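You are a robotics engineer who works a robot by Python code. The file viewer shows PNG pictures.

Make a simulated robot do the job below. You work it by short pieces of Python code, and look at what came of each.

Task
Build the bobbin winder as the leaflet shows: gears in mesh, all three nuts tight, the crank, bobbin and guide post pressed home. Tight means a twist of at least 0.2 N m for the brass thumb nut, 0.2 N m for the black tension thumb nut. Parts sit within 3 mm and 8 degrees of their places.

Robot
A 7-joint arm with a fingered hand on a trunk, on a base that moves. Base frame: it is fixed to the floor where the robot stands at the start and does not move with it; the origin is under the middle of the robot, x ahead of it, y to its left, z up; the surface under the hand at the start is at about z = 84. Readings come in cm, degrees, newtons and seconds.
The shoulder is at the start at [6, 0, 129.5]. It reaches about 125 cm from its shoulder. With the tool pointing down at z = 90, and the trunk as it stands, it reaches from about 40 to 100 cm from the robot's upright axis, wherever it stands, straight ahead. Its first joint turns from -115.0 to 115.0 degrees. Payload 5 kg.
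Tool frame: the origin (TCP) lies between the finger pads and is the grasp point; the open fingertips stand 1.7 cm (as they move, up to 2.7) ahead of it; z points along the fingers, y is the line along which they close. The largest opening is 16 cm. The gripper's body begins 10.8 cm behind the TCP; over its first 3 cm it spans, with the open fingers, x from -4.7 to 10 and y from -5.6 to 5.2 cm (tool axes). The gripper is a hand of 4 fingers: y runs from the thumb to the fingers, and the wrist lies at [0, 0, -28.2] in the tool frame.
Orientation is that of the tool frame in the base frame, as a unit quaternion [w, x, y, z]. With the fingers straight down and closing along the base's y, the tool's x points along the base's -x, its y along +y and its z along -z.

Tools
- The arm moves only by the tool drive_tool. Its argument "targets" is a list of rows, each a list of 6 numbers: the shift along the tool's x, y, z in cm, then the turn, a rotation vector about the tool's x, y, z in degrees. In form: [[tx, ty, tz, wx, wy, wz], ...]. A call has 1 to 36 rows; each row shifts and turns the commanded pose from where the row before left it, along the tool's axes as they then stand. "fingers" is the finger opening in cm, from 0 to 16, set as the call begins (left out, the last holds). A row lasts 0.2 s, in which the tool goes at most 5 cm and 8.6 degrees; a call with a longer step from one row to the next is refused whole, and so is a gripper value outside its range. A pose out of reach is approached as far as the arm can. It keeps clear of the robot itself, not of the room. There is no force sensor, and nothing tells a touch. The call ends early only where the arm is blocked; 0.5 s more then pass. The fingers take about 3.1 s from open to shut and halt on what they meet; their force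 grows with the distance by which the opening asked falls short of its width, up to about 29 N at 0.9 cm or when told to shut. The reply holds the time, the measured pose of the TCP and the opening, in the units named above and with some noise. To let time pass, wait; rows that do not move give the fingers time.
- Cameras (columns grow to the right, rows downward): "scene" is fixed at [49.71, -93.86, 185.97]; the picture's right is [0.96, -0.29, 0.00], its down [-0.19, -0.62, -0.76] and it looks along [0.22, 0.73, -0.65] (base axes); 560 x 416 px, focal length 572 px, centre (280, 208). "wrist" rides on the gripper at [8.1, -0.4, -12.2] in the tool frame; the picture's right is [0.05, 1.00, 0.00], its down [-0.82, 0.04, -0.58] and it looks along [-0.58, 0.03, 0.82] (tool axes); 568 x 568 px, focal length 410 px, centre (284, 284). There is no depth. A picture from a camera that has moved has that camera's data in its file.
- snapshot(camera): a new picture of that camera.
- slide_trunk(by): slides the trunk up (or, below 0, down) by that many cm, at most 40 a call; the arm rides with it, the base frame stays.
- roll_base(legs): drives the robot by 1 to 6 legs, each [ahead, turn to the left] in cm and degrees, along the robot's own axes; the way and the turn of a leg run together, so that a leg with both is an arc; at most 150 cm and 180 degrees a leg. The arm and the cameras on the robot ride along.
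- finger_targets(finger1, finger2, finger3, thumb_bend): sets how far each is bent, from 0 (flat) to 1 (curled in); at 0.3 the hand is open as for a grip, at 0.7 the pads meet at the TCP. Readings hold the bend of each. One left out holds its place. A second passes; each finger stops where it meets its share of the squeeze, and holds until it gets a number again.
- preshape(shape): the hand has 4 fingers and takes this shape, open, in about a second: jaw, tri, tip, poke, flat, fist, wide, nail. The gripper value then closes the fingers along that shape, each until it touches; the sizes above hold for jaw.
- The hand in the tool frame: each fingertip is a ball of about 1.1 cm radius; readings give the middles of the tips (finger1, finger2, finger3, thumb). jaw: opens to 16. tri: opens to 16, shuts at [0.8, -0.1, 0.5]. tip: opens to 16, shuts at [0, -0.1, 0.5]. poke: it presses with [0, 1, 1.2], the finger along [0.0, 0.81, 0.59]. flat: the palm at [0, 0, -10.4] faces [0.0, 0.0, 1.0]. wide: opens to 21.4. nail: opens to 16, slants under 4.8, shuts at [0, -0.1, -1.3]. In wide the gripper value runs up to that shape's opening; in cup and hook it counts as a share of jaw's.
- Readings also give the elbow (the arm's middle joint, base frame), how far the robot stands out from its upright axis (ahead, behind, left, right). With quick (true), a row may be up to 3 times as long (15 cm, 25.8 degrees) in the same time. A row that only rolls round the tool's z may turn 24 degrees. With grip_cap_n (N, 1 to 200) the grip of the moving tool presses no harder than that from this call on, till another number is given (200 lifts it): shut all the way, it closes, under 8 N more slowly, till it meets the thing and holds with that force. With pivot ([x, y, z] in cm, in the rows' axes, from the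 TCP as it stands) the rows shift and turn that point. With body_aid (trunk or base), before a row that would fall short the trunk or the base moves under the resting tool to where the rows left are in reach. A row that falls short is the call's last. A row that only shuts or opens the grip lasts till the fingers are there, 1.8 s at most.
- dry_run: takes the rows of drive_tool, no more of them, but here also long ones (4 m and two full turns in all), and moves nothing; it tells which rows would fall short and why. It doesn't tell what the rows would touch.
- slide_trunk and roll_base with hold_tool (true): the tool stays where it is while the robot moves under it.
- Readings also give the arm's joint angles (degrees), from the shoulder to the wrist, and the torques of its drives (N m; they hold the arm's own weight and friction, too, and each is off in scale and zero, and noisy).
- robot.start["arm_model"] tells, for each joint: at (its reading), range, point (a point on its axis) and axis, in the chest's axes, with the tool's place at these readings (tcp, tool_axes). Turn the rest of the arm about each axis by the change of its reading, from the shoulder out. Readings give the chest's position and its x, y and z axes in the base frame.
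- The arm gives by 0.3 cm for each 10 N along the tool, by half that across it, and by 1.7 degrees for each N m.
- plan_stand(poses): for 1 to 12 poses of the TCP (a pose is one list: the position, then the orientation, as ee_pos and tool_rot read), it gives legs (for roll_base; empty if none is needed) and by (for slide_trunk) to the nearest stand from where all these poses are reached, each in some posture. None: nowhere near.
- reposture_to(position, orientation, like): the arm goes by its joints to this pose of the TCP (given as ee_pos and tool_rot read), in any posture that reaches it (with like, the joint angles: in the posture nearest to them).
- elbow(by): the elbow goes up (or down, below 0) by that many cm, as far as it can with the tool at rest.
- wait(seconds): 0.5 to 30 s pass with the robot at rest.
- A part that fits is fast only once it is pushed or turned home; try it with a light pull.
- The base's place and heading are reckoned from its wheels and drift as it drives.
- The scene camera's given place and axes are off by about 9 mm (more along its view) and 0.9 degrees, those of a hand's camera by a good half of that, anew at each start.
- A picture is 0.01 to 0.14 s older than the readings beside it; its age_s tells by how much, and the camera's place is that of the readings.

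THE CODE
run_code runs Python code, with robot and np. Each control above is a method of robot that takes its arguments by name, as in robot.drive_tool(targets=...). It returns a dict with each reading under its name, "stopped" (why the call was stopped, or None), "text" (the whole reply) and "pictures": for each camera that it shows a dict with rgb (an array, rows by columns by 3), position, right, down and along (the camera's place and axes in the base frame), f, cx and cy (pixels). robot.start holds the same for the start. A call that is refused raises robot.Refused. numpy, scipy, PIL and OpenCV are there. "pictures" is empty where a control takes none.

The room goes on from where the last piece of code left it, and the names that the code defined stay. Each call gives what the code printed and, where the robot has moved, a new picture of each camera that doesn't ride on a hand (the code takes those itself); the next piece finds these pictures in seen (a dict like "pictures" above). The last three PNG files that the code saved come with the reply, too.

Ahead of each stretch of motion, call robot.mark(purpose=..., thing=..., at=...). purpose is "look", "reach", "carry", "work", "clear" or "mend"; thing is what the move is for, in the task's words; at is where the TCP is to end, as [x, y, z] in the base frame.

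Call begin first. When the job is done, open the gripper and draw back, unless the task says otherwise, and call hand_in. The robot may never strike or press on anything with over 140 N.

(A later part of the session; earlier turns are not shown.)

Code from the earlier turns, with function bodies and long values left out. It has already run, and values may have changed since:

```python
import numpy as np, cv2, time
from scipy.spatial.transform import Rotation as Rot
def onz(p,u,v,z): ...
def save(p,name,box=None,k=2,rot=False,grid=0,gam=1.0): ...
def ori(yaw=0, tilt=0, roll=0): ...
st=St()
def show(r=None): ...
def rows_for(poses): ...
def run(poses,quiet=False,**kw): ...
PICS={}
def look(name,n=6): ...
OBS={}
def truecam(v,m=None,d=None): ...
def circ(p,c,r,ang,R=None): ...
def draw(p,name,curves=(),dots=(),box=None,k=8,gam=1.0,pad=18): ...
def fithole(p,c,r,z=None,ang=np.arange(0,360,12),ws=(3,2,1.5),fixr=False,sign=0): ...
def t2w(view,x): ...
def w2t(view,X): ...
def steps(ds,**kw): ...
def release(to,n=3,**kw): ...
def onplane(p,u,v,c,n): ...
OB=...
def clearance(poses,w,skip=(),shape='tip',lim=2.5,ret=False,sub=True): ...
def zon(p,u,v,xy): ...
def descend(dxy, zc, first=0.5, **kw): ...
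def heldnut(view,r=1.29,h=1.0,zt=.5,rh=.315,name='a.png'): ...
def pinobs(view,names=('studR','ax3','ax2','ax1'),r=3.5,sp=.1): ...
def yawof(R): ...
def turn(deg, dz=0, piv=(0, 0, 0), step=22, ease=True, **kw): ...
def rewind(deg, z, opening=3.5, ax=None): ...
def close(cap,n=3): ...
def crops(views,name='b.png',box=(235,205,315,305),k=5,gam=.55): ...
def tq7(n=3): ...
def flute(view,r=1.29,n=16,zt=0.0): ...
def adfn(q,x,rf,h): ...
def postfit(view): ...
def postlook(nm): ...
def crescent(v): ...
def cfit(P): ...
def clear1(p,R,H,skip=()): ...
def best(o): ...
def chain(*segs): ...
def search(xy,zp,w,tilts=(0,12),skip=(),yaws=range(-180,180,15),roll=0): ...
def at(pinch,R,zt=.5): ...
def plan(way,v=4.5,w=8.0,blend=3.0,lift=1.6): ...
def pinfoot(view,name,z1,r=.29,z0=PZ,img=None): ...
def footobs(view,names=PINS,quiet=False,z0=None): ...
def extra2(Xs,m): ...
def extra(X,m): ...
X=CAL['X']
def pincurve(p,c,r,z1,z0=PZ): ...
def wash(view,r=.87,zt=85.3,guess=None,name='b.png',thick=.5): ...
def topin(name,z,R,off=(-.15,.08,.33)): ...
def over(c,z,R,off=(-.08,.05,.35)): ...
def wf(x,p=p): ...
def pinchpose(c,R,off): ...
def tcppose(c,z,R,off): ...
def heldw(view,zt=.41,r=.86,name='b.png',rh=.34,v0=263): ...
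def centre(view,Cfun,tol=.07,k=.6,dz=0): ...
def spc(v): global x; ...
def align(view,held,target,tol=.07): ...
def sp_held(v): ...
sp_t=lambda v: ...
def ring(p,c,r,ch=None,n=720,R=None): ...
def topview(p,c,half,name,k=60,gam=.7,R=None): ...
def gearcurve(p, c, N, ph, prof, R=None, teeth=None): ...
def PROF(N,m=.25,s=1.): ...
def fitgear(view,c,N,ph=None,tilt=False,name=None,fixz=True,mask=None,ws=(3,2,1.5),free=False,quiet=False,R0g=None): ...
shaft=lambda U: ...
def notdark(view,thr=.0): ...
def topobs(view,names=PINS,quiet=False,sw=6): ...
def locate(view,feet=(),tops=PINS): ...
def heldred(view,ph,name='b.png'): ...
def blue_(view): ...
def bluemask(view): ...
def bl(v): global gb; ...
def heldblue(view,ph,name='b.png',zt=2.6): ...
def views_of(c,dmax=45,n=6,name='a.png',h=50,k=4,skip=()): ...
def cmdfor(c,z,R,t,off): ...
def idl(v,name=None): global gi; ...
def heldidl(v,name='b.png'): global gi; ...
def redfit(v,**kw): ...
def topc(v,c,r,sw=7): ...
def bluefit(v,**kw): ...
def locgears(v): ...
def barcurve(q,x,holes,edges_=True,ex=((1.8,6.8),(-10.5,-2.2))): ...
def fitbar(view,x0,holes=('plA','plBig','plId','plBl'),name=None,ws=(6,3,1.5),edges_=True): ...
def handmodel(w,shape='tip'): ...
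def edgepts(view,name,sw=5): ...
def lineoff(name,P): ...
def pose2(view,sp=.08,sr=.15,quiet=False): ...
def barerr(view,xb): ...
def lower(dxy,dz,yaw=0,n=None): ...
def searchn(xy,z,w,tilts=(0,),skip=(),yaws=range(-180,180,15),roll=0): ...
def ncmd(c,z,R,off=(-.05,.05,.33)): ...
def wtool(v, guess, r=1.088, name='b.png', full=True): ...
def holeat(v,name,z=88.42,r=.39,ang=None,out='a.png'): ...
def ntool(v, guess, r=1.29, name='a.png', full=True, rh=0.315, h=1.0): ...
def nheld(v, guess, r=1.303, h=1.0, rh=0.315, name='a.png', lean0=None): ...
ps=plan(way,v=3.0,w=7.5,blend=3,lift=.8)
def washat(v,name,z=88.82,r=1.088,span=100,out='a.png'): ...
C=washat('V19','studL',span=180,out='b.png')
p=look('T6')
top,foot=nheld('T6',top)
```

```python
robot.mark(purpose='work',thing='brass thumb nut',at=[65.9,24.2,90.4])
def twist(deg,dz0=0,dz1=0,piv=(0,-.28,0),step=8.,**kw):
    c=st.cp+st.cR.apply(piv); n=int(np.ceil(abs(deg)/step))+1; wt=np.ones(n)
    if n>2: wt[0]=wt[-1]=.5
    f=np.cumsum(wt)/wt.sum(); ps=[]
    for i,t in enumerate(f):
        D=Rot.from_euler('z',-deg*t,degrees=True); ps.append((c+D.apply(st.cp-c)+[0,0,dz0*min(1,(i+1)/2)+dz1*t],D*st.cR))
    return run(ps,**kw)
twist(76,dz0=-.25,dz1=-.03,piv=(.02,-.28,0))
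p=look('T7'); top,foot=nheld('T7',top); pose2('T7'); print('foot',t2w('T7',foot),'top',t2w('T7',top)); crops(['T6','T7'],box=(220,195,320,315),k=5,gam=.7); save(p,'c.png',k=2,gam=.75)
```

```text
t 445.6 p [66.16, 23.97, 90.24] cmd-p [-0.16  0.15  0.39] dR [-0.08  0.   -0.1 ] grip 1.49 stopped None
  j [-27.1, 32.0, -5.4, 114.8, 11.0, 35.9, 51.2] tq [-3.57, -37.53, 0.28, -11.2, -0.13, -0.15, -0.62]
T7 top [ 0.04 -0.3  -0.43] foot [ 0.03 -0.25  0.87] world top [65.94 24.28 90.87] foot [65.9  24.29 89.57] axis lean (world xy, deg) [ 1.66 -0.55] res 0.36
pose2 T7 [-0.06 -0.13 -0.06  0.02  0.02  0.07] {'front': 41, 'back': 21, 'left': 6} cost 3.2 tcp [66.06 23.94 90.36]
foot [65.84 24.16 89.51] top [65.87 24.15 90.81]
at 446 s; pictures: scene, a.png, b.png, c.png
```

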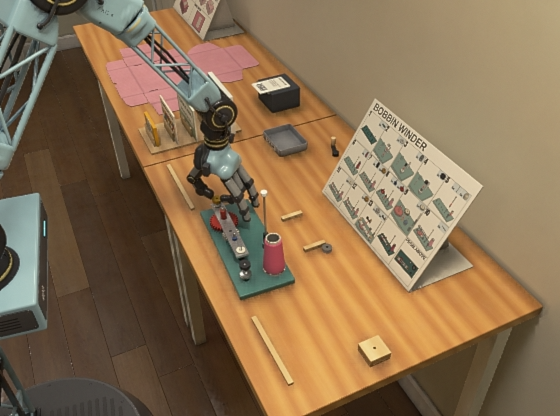

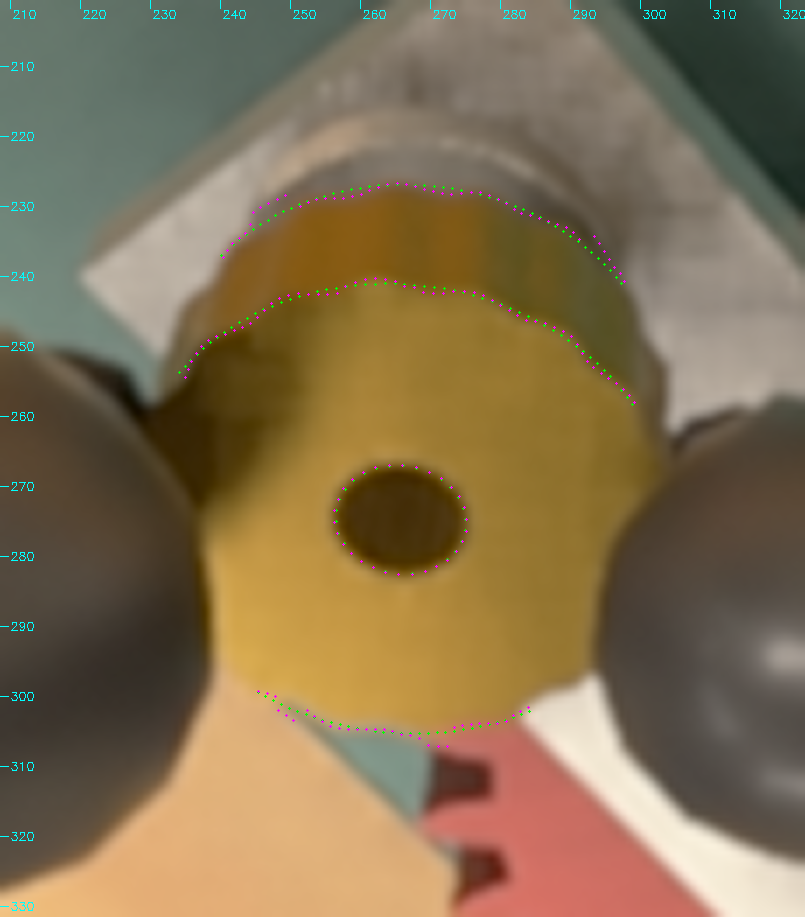

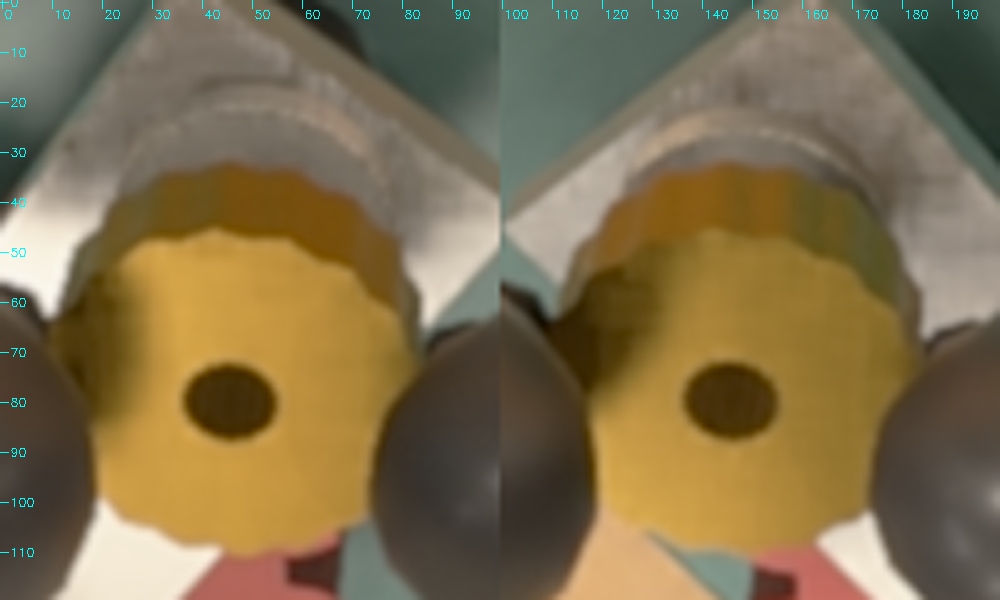

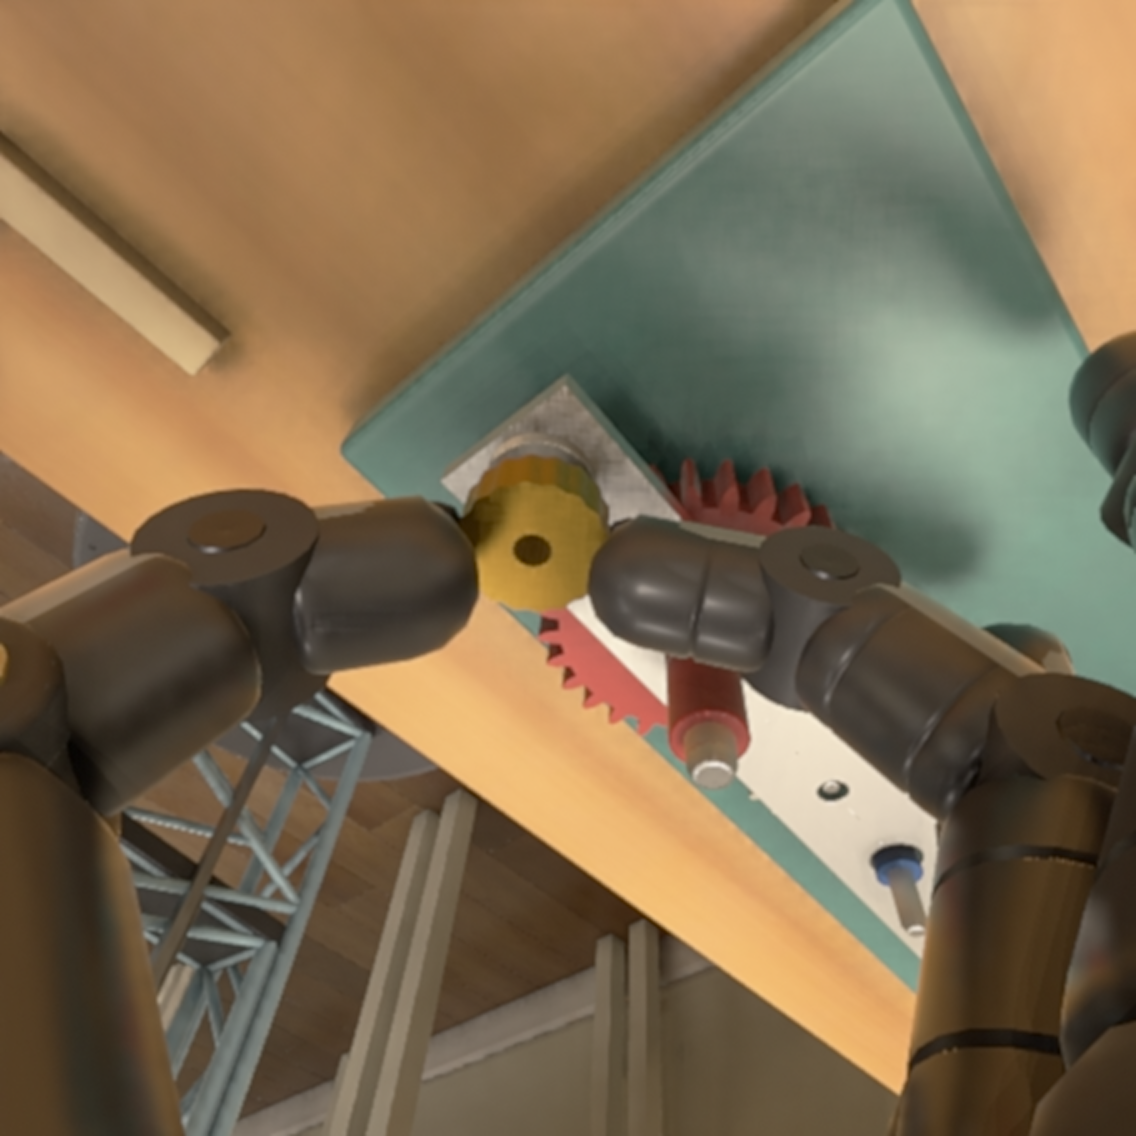

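```python
import io,contextlib
for v in ['N4','N5','N6','N7','N8','N9','N10','N11','N12','N13','N13b','N14','N15','N16_0','N16_1','N16_2','N17']:
    q=PICS[v]
    try:
        with contextlib.redirect_stdout(io.StringIO()): t_,f_=heldnut(v,name=None,zt=.3)
        w_=t2w(v,t_)
    except Exception as e: t_=w_=None
    print(v,np.round(q['tp'],2),'dz',round(q['cp'][2]-q['tp'][2],2),'yaw',round(yawof(q['cR']),1),'tips',q['tips'][[1,3],1].tolist(),'top',t_,w_)
crops(['N7','N8','N9','N10','N11'],box=(225,195,320,315),k=3,gam=.6)
```

```text
N4 [66.94 -1.55 93.1 ] dz 0.2 yaw 85.0 tips [1.92, -2.29] top [-0.01 -0.05  0.33] [66.94 -1.46 92.8 ]
N5 [66.96 -1.45 91.62] dz 0.28 yaw 85.0 tips [1.92, -2.29] top [ 0.03 -0.07  0.33] [66.93 -1.49 91.38]
N6 [66.94 -1.53 91.61] dz -0.16 yaw 85.0 tips [1.89, -2.29] top [ 0.03 -0.06  0.21] [66.93 -1.43 91.33]
N7 [67.02 -1.39 91.57] dz -0.17 yaw -35.0 tips [1.89, -2.29] top [-0.03 -0.07  0.22] [66.96 -1.46 91.23]
N8 [66.96 -1.58 91.35] dz -0.05 yaw 105.0 tips [1.89, -2.29] top [-0.03 -0.09  0.12] [66.89 -1.46 91.28]
N9 [67.03 -1.42 91.21] dz 0.24 yaw 115.0 tips [2.82, -2.97] top [ 0.07 -0.02  0.03] [66.89 -1.31 91.13]
N10 [67.04 -1.32 91.1 ] dz 0.17 yaw 75.0 tips [2.02, -2.28] top [ 0.09 -0.01 -0.08] [66.92 -1.49 91.2 ]
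N11 [67.07 -1.32 90.91] dz 0.18 yaw 75.0 tips [1.98, -2.11] top [ 0.09 -0.03 -0.07] [66.91 -1.42 90.97]
N12 [66.91 -1.22 90.81] dz 0.16 yaw 75.0 tips [1.93, -2.19] top [ 0.2  -0.05 -0.2 ] [66.93 -1.42 90.94]
N13 [67.02 -1.06 90.63] dz 0.22 yaw 75.0 tips [1.97, -2.19] top [ 0.37 -0.07 -0.38] [66.91 -1.44 90.93]
N13b [67.02 -1.06 90.63] dz 0.22 yaw 75.0 tips [1.97, -2.19] top [ 0.37 -0.07 -0.38] [66.92 -1.43 90.92]
N14 [66.93 -1.29 90.97] dz 0.23 yaw 111.0 tips [2.79, -3.07] top [ 0.17 -0.   -0.07] [66.95 -1.44 90.98]
N15 [66.88 -1.25 90.86] dz 0.34 yaw 111.0 tips [1.96, -2.26] top [ 0.19 -0.02 -0.08] [66.95 -1.37 90.95]
N16_0 [66.91 -1.2  90.85] dz 0.35 yaw 105.0 tips [1.96, -2.26] top [ 0.25 -0.01 -0.13] [66.92 -1.43 90.95]
N16_1 [66.86 -1.18 90.93] dz 0.27 yaw 99.0 tips [1.96, -2.26] top [ 0.27 -0.02 -0.13] [66.93 -1.46 91.  ]
N16_2 [67.08 -1.27 90.86] dz 0.34 yaw 93.0 tips [1.96, -2.19] top [ 0.26  0.02 -0.12] [66.94 -1.46 90.99]
N17 [67.05 -1.32 90.92] dz 0.28 yaw 77.0 tips [1.89, -2.11] top [ 0.06 -0.   -0.09] [66.94 -1.46 90.98]
at 446 s; pictures: b.png
```

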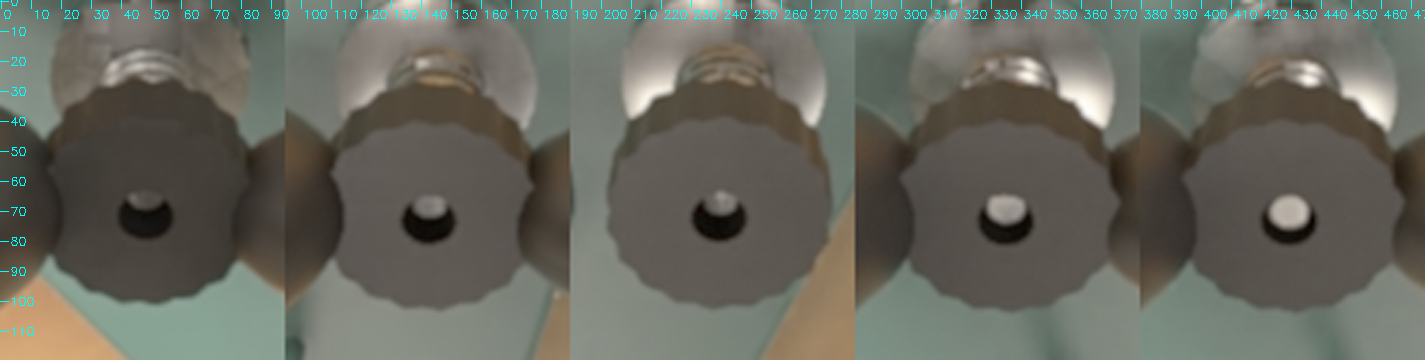

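```python
c=st.cp+st.cR.apply([.02,-.28,0]); ps=[]
for dz,a in [(-.2,0),(-.42,0),(-.5,2),(-.5,7),(-.5,10)]:
    D=Rot.from_euler('z',-a,degrees=True); ps.append((c+D.apply(st.cp-c)+[0,0,dz],D*st.cR))
clearance(ps,1.5,skip=['plate','table','studL'],shape='nail')
run(ps)
p=look('T8'); top,foot=nheld('T8',top); pose2('T8'); print('foot',t2w('T8',foot),'top',t2w('T8',top)); crops(['T7','T8'],box=(220,195,320,315),k=5,gam=.7)
```

```text
clear 5 [('bridge', 0.7, 'idle', 4), ('idlerG', 0.83, 'idle', 4), ('redG', 0.97, 'idle', 4), ('red', 1.18, 'ftip', 4), ('wwL', 1.53, 'ftip', 4), ('ax2', 2.29, 'idle', 4)]
t 446.9 p [66.13, 23.97, 89.99] cmd-p [-0.16  0.12  0.14] dR [-0.22  0.12 -0.45] grip 1.52 stopped None
  j [-28.6, 32.1, -7.4, 115.3, 13.8, 34.9, 58.3] tq [-4.11, -33.68, 1.35, -10.48, 0.1, -0.49, -0.62]
T8 top [-0.06 -0.32 -0.46] foot [-0.09 -0.23  0.83] world top [65.93 24.11 90.53] foot [65.91 24.09 89.23] axis lean (world xy, deg) [0.78 0.61] res 0.34
pose2 T8 [-0.13 -0.02 -0.03  0.04  0.02 -0.01] {'front': 24, 'back': 19, 'left': 33} cost 2.6 tcp [66.03 23.92 90.01]
foot [65.77 24.08 89.2 ] top [65.79 24.09 90.5 ]
at 447 s; pictures: scene, a.png, b.png
```

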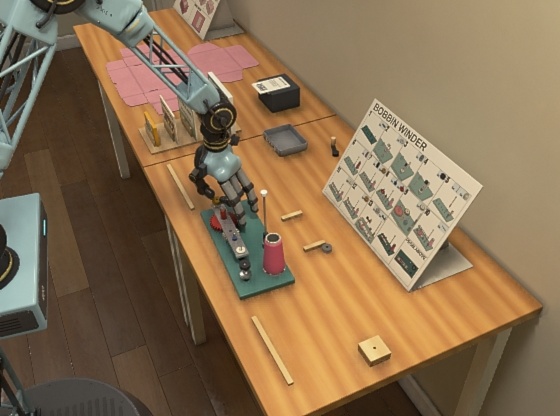

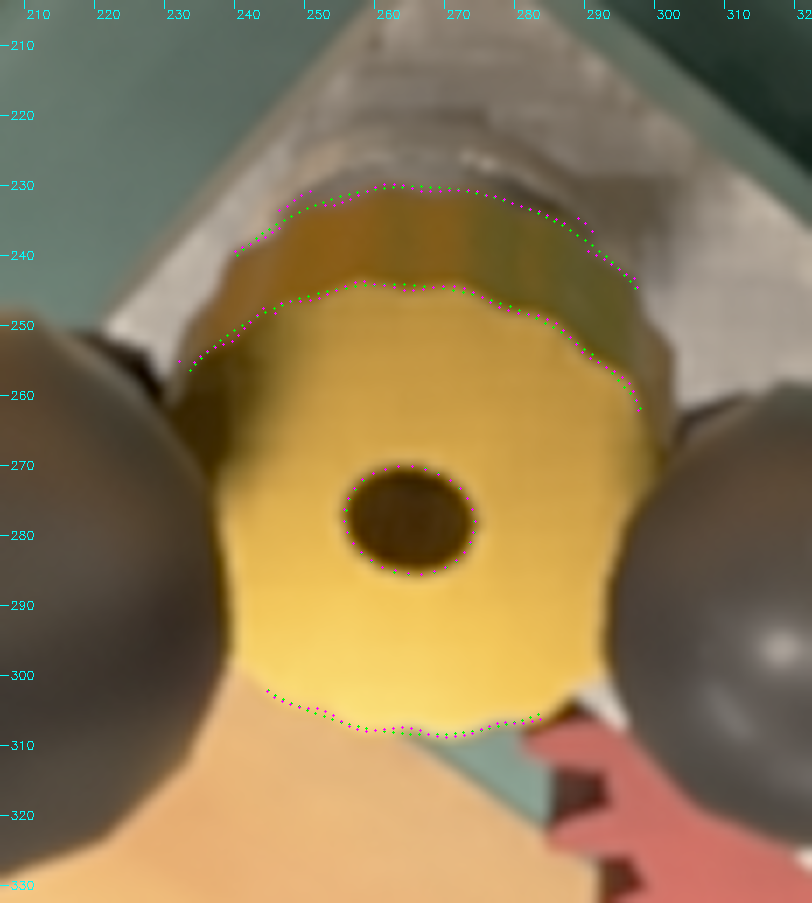

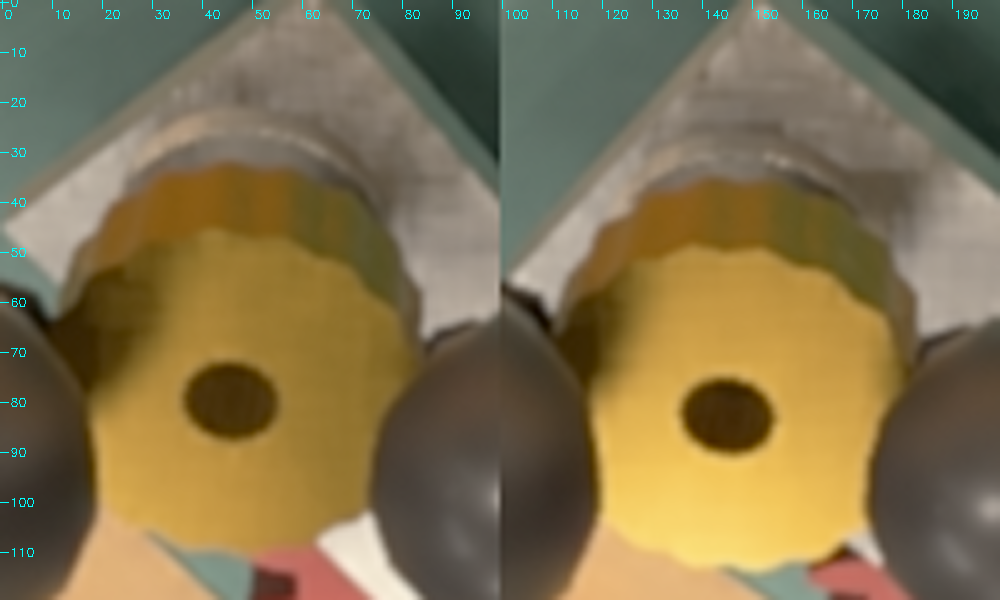

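```python
OB['nutL']=(*X['studLf'][:2],1.32,90.5)
BL=np.array([72.78,50.98,85.42])
Rn2=ori(-120,12,3)
searchn(BL,84.88,3.3,tilts=(12,),skip=['brassL'],yaws=range(-150,-50,10),roll=3)
hov=np.r_[BL]+[0,0,1.7]-Rn2.apply([0,-.17,-.47])+[-.05,.05,.36]; print(hov)
way=[(st.cp+[0,.3,3.8],None),(np.array([69.5,38,94]),ori(-128,7,0)),(hov+[-.3,-1.5,2.8],Rn2),(hov+[0,0,1.],Rn2),(hov,Rn2)]
ps=plan(way,v=4.2,blend=3,lift=1.5)
clearance([(st.cp,st.cR)]+ps,3.4,skip=['table'],shape='nail',lim=3)
```

```text
tilt 12 -150:3.3 -140:3.2 -130:1.7 -120:0.5(rack) -110:-0.4(rack) -100:-1.0(rack) -90:-1.2(rack) -80:-1.2(rack) -70:-0.7(rack) -60:0.0(rack)
[72.85 50.85 87.03]
clear 12 [('nutL', 0.58, 'ttip', 0), ('rack', 0.64, 'cam', 11), ('bridge', 0.7, 'idle', 0), ('idlerG', 0.83, 'idle', 0), ('redG', 0.97, 'idle', 0), ('red', 1.26, 'ftip', 1), ('studL', 1.72, 'ttip', 0), ('wwL', 1.97, 'ftip', 0), ('brassL', 2.04, 'ttip', 11), ('plate', 2.28, 'idle', 0), ('ax2', 2.29, 'idle', 0), ('w2', 2.66, 'idle', 0), ('ax1', 2.87, 'ftip', 0), ('spL', 2.92, 'ftip', 0)]
at 447 s; pictures: none, as the robot has not moved
```

```python
Rn2=ori(-141,12,3)
hov=np.r_[BL]+[0,0,1.7]-Rn2.apply([0,-.17,-.47])+[-.05,.05,.36]; print(hov)
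way=[(st.cp+[0,.3,3.8],None),(np.array([69.5,38,94]),ori(-140,7,0)),(hov+[-.3,-1.5,2.8],Rn2),(hov+[0,0,1.],Rn2),(hov,Rn2)]
ps=plan(way,v=4.0,blend=3,lift=1.5)
clearance([(st.cp,st.cR)]+ps,3.4,skip=['table'],shape='nail',lim=3)
robot.mark(purpose='clear',thing='brass thumb nut',at=[66.1,24.3,93.6])
release(3.4,3)
look('T9',4)
robot.mark(purpose='reach',thing='brass thumb nut',at=[float(v) for v in hov-[0,0,2.05]])
run(ps)
p=look('T10'); x=ntool('T9',[0,-.3,-.45],r=1.303,name='b.png')
x=ntool('T10',w2t('T10',BL),r=1.303)
```

```text
[72.78 50.82 87.03]
clear 13 [('nutL', 0.58, 'ttip', 0), ('bridge', 0.7, 'idle', 0), ('idlerG', 0.83, 'idle', 0), ('redG', 0.97, 'idle', 0), ('red', 1.26, 'ftip', 1), ('studL', 1.72, 'ttip', 0), ('wwL', 1.97, 'ftip', 0), ('brassL', 2.04, 'ttip', 12), ('plate', 2.28, 'idle', 0), ('ax2', 2.29, 'idle', 0), ('w2', 2.66, 'idle', 0), ('ax1', 2.87, 'ftip', 0), ('spL', 2.92, 'ftip', 0)]
t 452.3 p [72.86, 50.78, 86.7] cmd-p [-0.08  0.04  0.33] dR [-0.01  0.21 -0.09] grip 3.48 stopped None
  j [-47.6, 57.7, -11.6, 69.0, 7.6, 66.0, 87.0] tq [-3.9, -52.99, -3.37, -14.04, -0.26, 0.15, -0.59]
nut T9 tool [ 0.   -0.26 -0.7 ] res 0.31 world [65.89 24.31 90.61]
nut T10 tool [ 0.29 -0.25  1.11] res 0.26 world [72.79 50.86 85.44]
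at 452 s; pictures: scene, b.png, a.png
```

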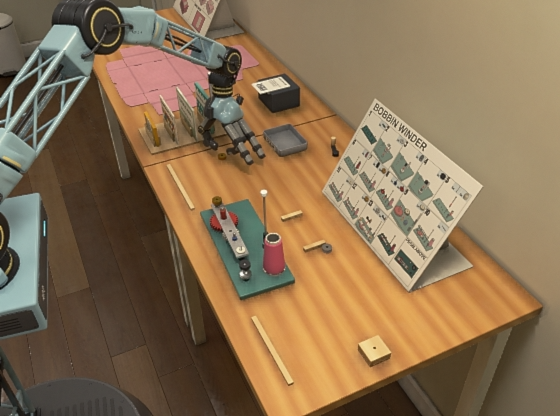

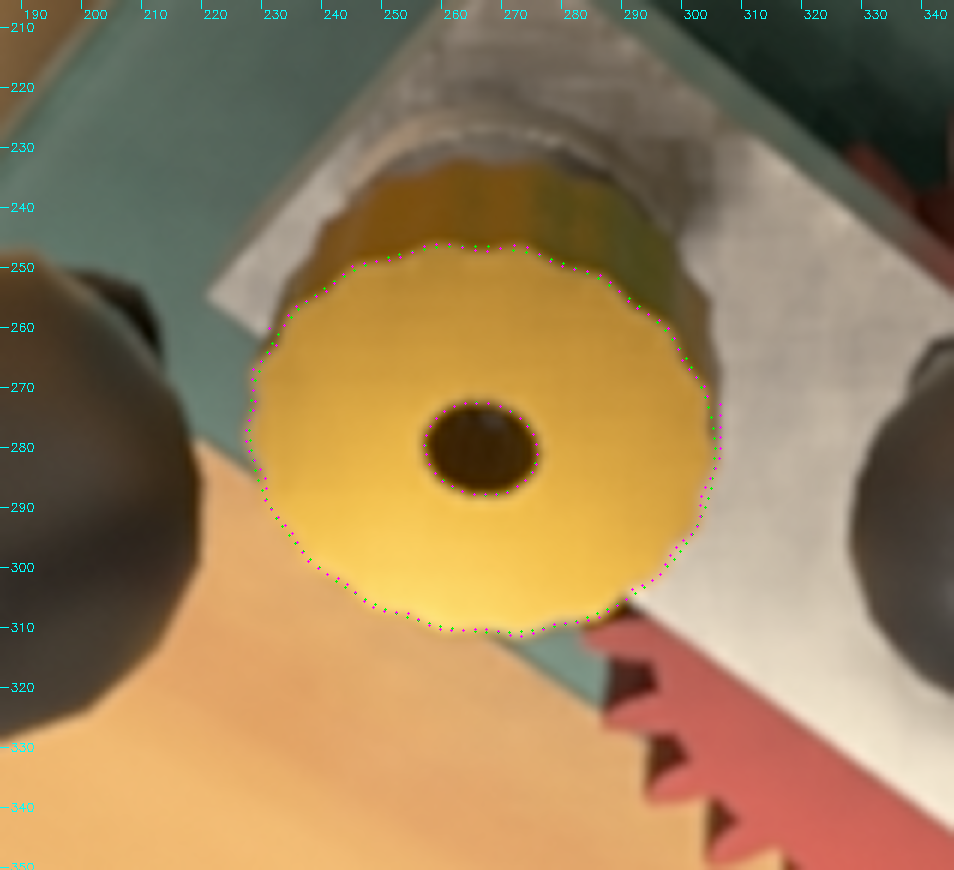

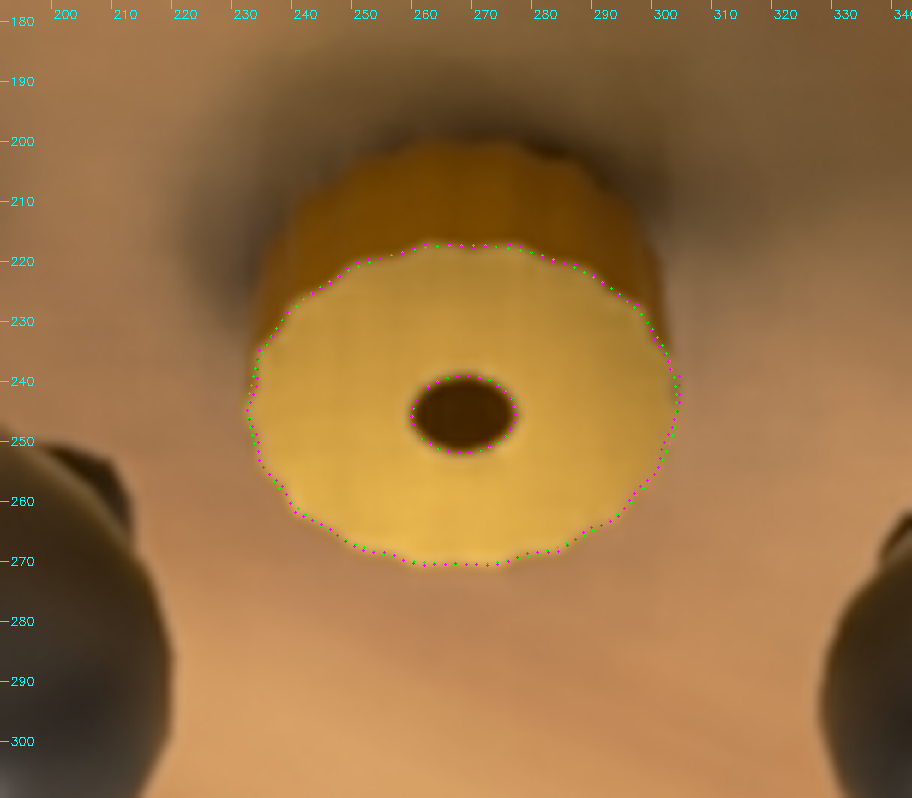

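```python
d=st.cR.apply(x-[-.03,-.2,-.45]); print(d)
lower(d[:2]*.7,d[2]+.03)
p=look('T11'); x=ntool('T11',[0,-.2,-.47],r=1.303)
```

```text
[ 0.01 -0.03 -1.6 ]
t 453.4 p [72.88, 50.67, 85.22] cmd-p [-0.09  0.13  0.24] dR [-0.01  0.21 -0.09] grip 3.48 stopped None
  j [-47.5, 58.6, -11.5, 69.1, 7.7, 65.0, 87.0] tq [-3.87, -52.89, -1.98, -13.09, -0.26, 0.27, -0.55]
nut T11 tool [ 0.07 -0.22 -0.26] res 0.24 world [72.82 50.93 85.44]
at 453 s; pictures: scene, a.png
```

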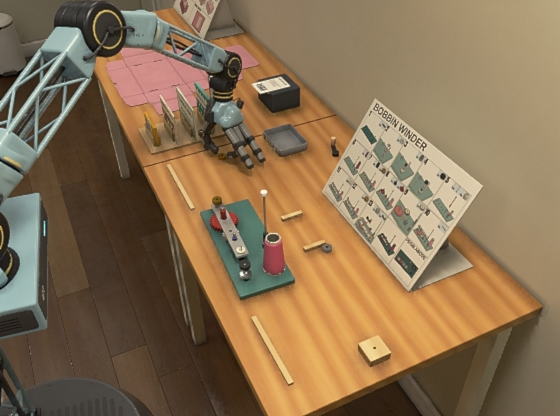

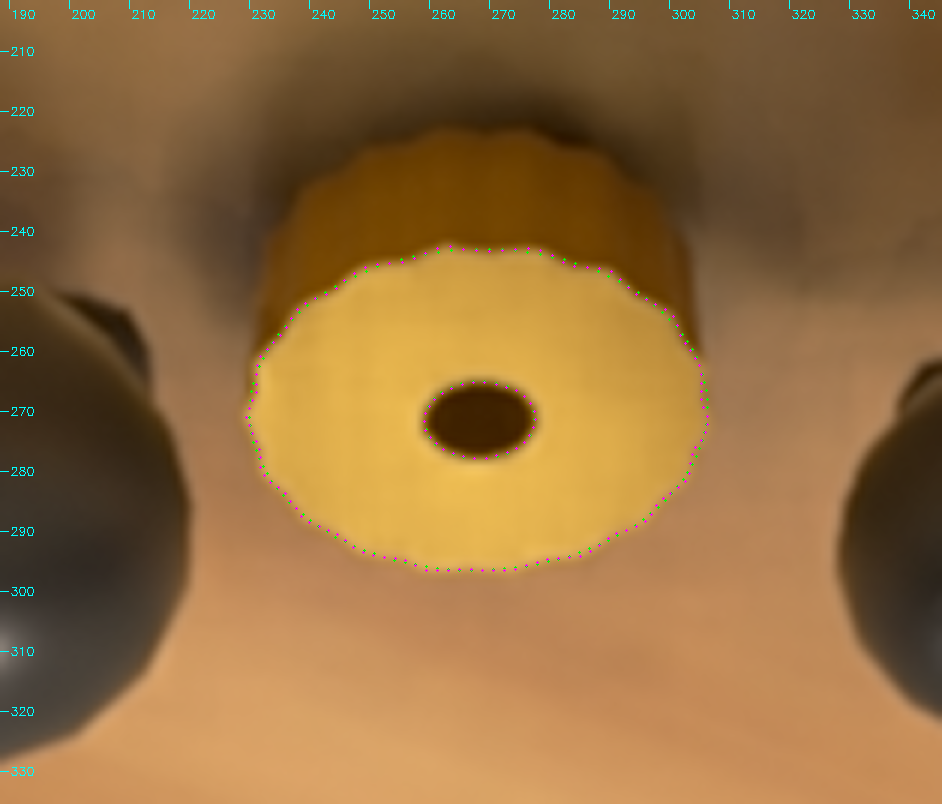

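```python
d=st.cR.apply([.07,-.02,.19]); steps([d*.6,d*.4])
p=look('T12'); x=ntool('T12',[0,-.2,-.45],r=1.303,name='b.png')
if abs(x[0]+.02)<.11 and -.62<x[2]<-.38:
    close(8,3); show(); p=look('T13'); top,foot=nheld('T13',x); print(st.r['fingertips'])
```

```text
t 454.1 p [72.84, 50.67, 85.07] cmd-p [-0.04  0.15  0.19] dR [-0.01  0.21 -0.09] grip 3.48 stopped None
  j [-47.5, 58.7, -11.4, 69.2, 7.7, 64.8, 87.0] tq [-3.93, -52.45, -1.82, -14.01, -0.24, 0.12, -0.44]
nut T12 tool [ 0.07 -0.24 -0.48] res 0.3 world [72.78 50.86 85.56]
t 456.2 p [72.84, 50.67, 85.1] cmd-p [-0.04  0.15  0.16] dR [-0.01  0.21 -0.09] grip 1.65 stopped None
  j [-47.5, 58.7, -11.5, 69.2, 7.7, 64.8, 87.0] tq [-3.68, -52.89, -2.28, -14.02, -0.07, 0.17, -0.58]
T13 top [ 0.05 -0.2  -0.44] foot [ 0.31 -0.27  0.83] world top [72.78 50.8  85.55] foot [72.78 50.8  84.25] axis lean (world xy, deg) [0.2  0.21] res 0.26
[[3.03, 10.61, -0.07], [-0.05, 1.78, -1.15], [-3.04, 10.63, -0.13], [0.01, -2.32, -1.4]]
at 456 s; pictures: scene, b.png, a.png
```

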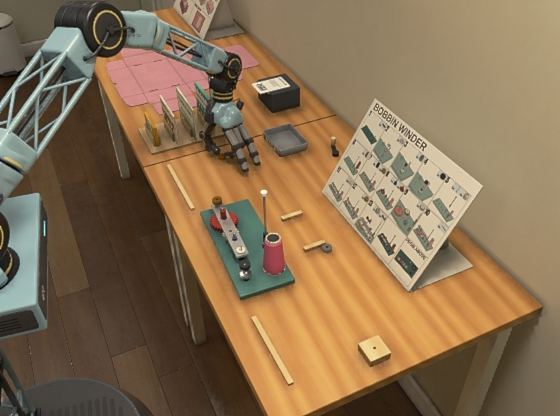

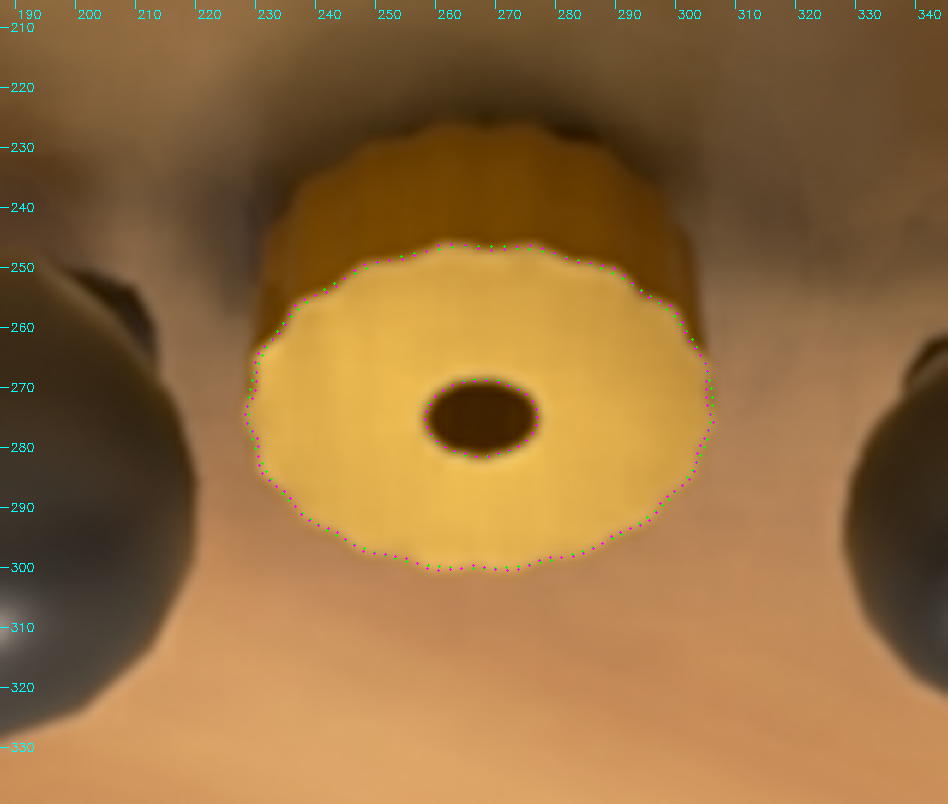

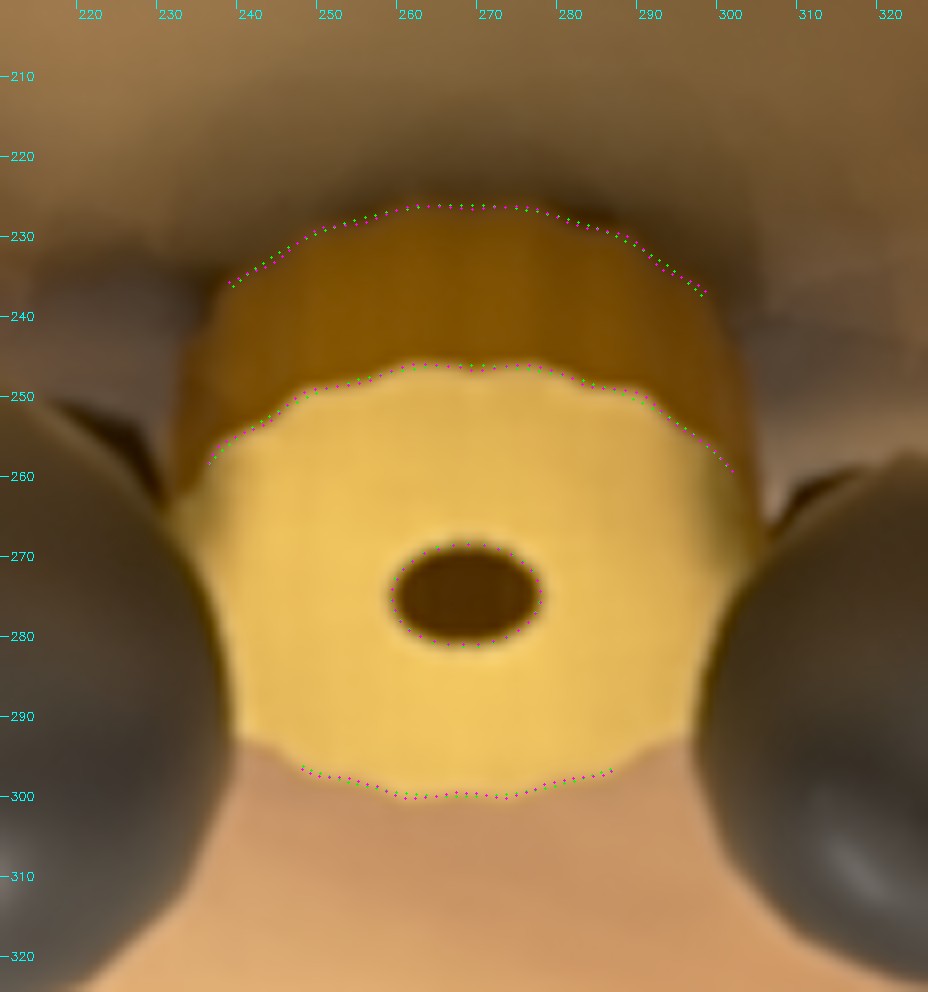

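```python
robot.mark(purpose='carry',thing='brass thumb nut',at=[67.6,5.6,90.1])
steps([(0,0,.3),(0,0,.5),(0,0,.4)])
p=look('T14'); top,foot=nheld('T14',top)
OB.pop('brassL',None)
R2=ori(-32,12,3)
tg=cmdfor(X['studRt'],90.5,R2,foot,(-.1,.1,.28)); print(tg)
way=[(st.cp+[-1,-4,6.5],ori(-133,12,3)),(np.array([66.5,30,97.5]),ori(-85,12,3)),(np.array([64.5,13,96.5]),ori(-40,12,3)),(tg+[-1.6,.8,2.6],R2),(tg+[-.1,0,1],R2),(tg,R2)]
ps=plan(way,v=3.2,w=7.5,blend=2.5,lift=.8)
clearance([(st.cp,st.cR)]+ps,1.6,skip=['plate','table'],shape='nail',lim=3.5)
print(robot.dry_run(targets=rows_for(ps))['text'][:300])
```

```text
t 457.3 p [72.92, 50.6, 86.21] cmd-p [-0.12  0.22  0.25] dR [-0.01  0.21 -0.09] grip 1.63 stopped None
  j [-47.6, 57.9, -11.5, 69.3, 7.6, 65.5, 86.9] tq [-3.8, -52.24, -1.57, -13.96, -0.26, 0.26, -0.47]
T14 top [-0.02 -0.21 -0.32] foot [ 0.23 -0.27  0.95] world top [72.81 50.71 86.5 ] foot [72.8  50.69 85.2 ] axis lean (world xy, deg) [0.46 0.74] res 0.27
[67.62  5.74 91.77]
clear 22 [('knob', 1.88, 'idle', 21), ('red', 1.94, 'idle', 19), ('post', 2.02, 'idle', 21), ('tnut', 2.16, 'ttip', 21), ('studR', 2.2, 'ttip', 21), ('bridge', 2.22, 'idle', 21), ('blue', 2.46, 'ftip', 21), ('redG', 2.76, 'idle', 21), ('idlerG', 2.77, 'idle', 21), ('tstud', 3.02, 'ttip', 21), ('wwR', 3.03, 'ttip', 21), ('sleeve', 3.29, 'idle', 21), ('rack', 3.41, 'body', 2), ('ax2', 3.45, 'idle', 21)]
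every row is in reach
fingertips at the last pose, as now bent (base frame): [[70.3, 15.2, 90.9], [68.5, 7.2, 92.7], [75.3, 12.1, 92.3], [66.2, 3.6, 92.8]]
at 457 s; pictures: scene, a.png
```

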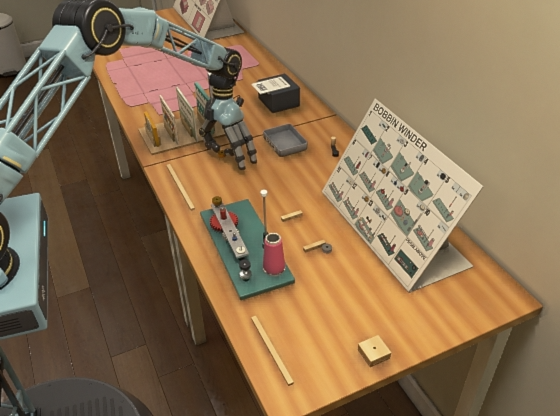

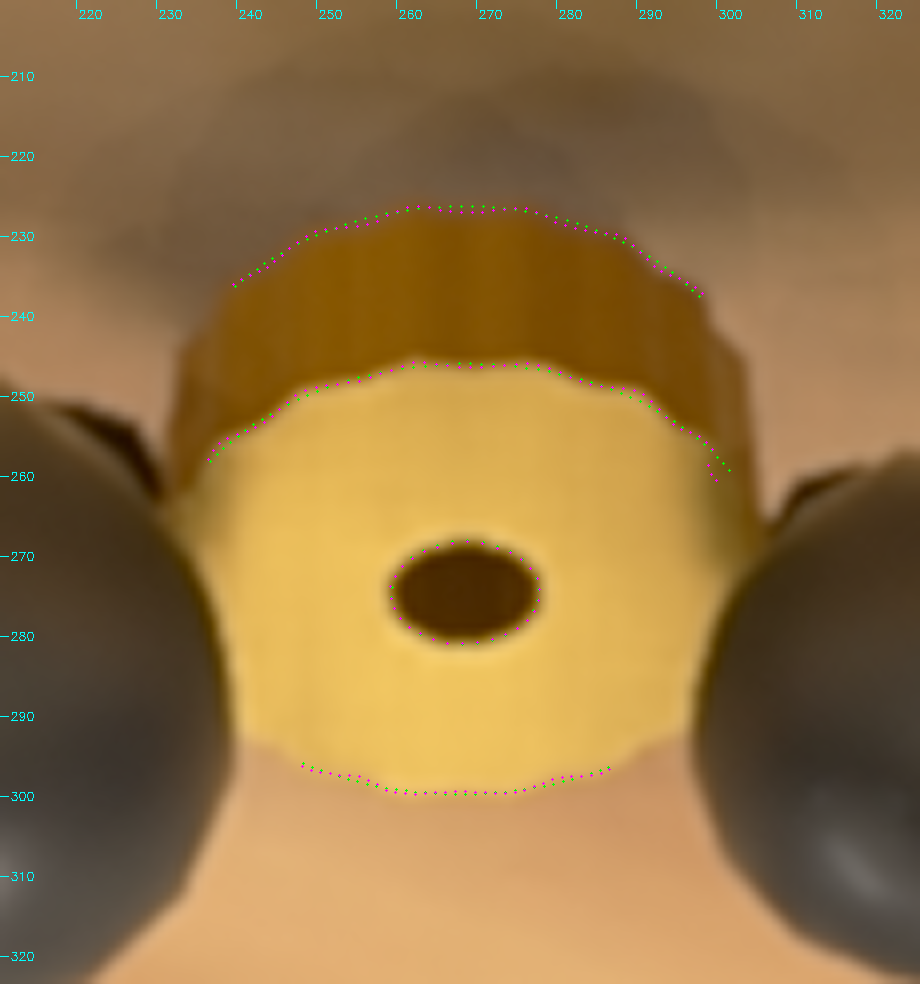

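```python
run(ps)
p=look('T15'); top,foot=nheld('T15',[.04,-.21,-.42]); save(p,'c.png',k=2,gam=.75)
pose2('T15'); C=washat('T15','studR',out='b.png'); print('foot',t2w('T15',foot),t2w('T15',[.30,-.27,.85]))
```

```text
t 462.2 p [67.55, 5.28, 91.53] cmd-p [0.07 0.46 0.24] dR [ 0.12 -0.11 -0.05] grip 1.59 stopped None
  j [-6.0, 24.3, 2.8, 128.9, -23.1, 17.1, -28.5] tq [-4.02, -31.87, 1.22, -10.23, -0.12, -0.52, -0.53]
T15 top [-0.01 -0.28 -0.36] foot [ 0.24 -0.28  0.92] world top [67.25  5.26 91.81] foot [67.29  5.3  90.51] axis lean (world xy, deg) [-1.98 -1.81] res 0.27
pose2 T15 [ 0.05  0.    0.06  0.08 -0.04 -0.06] {'front': 3, 'back': 18, 'left': 0} cost 0.9 tcp [67.51  5.48 91.53]
studR washer [67.53  5.62 88.82] res 0.16 free [67.53  5.62 88.82] 1.095 model [67.59  5.46]
foot [67.34  5.31 90.57] [67.29  5.35 90.63]
at 462 s; pictures: scene, a.png, c.png, b.png
```

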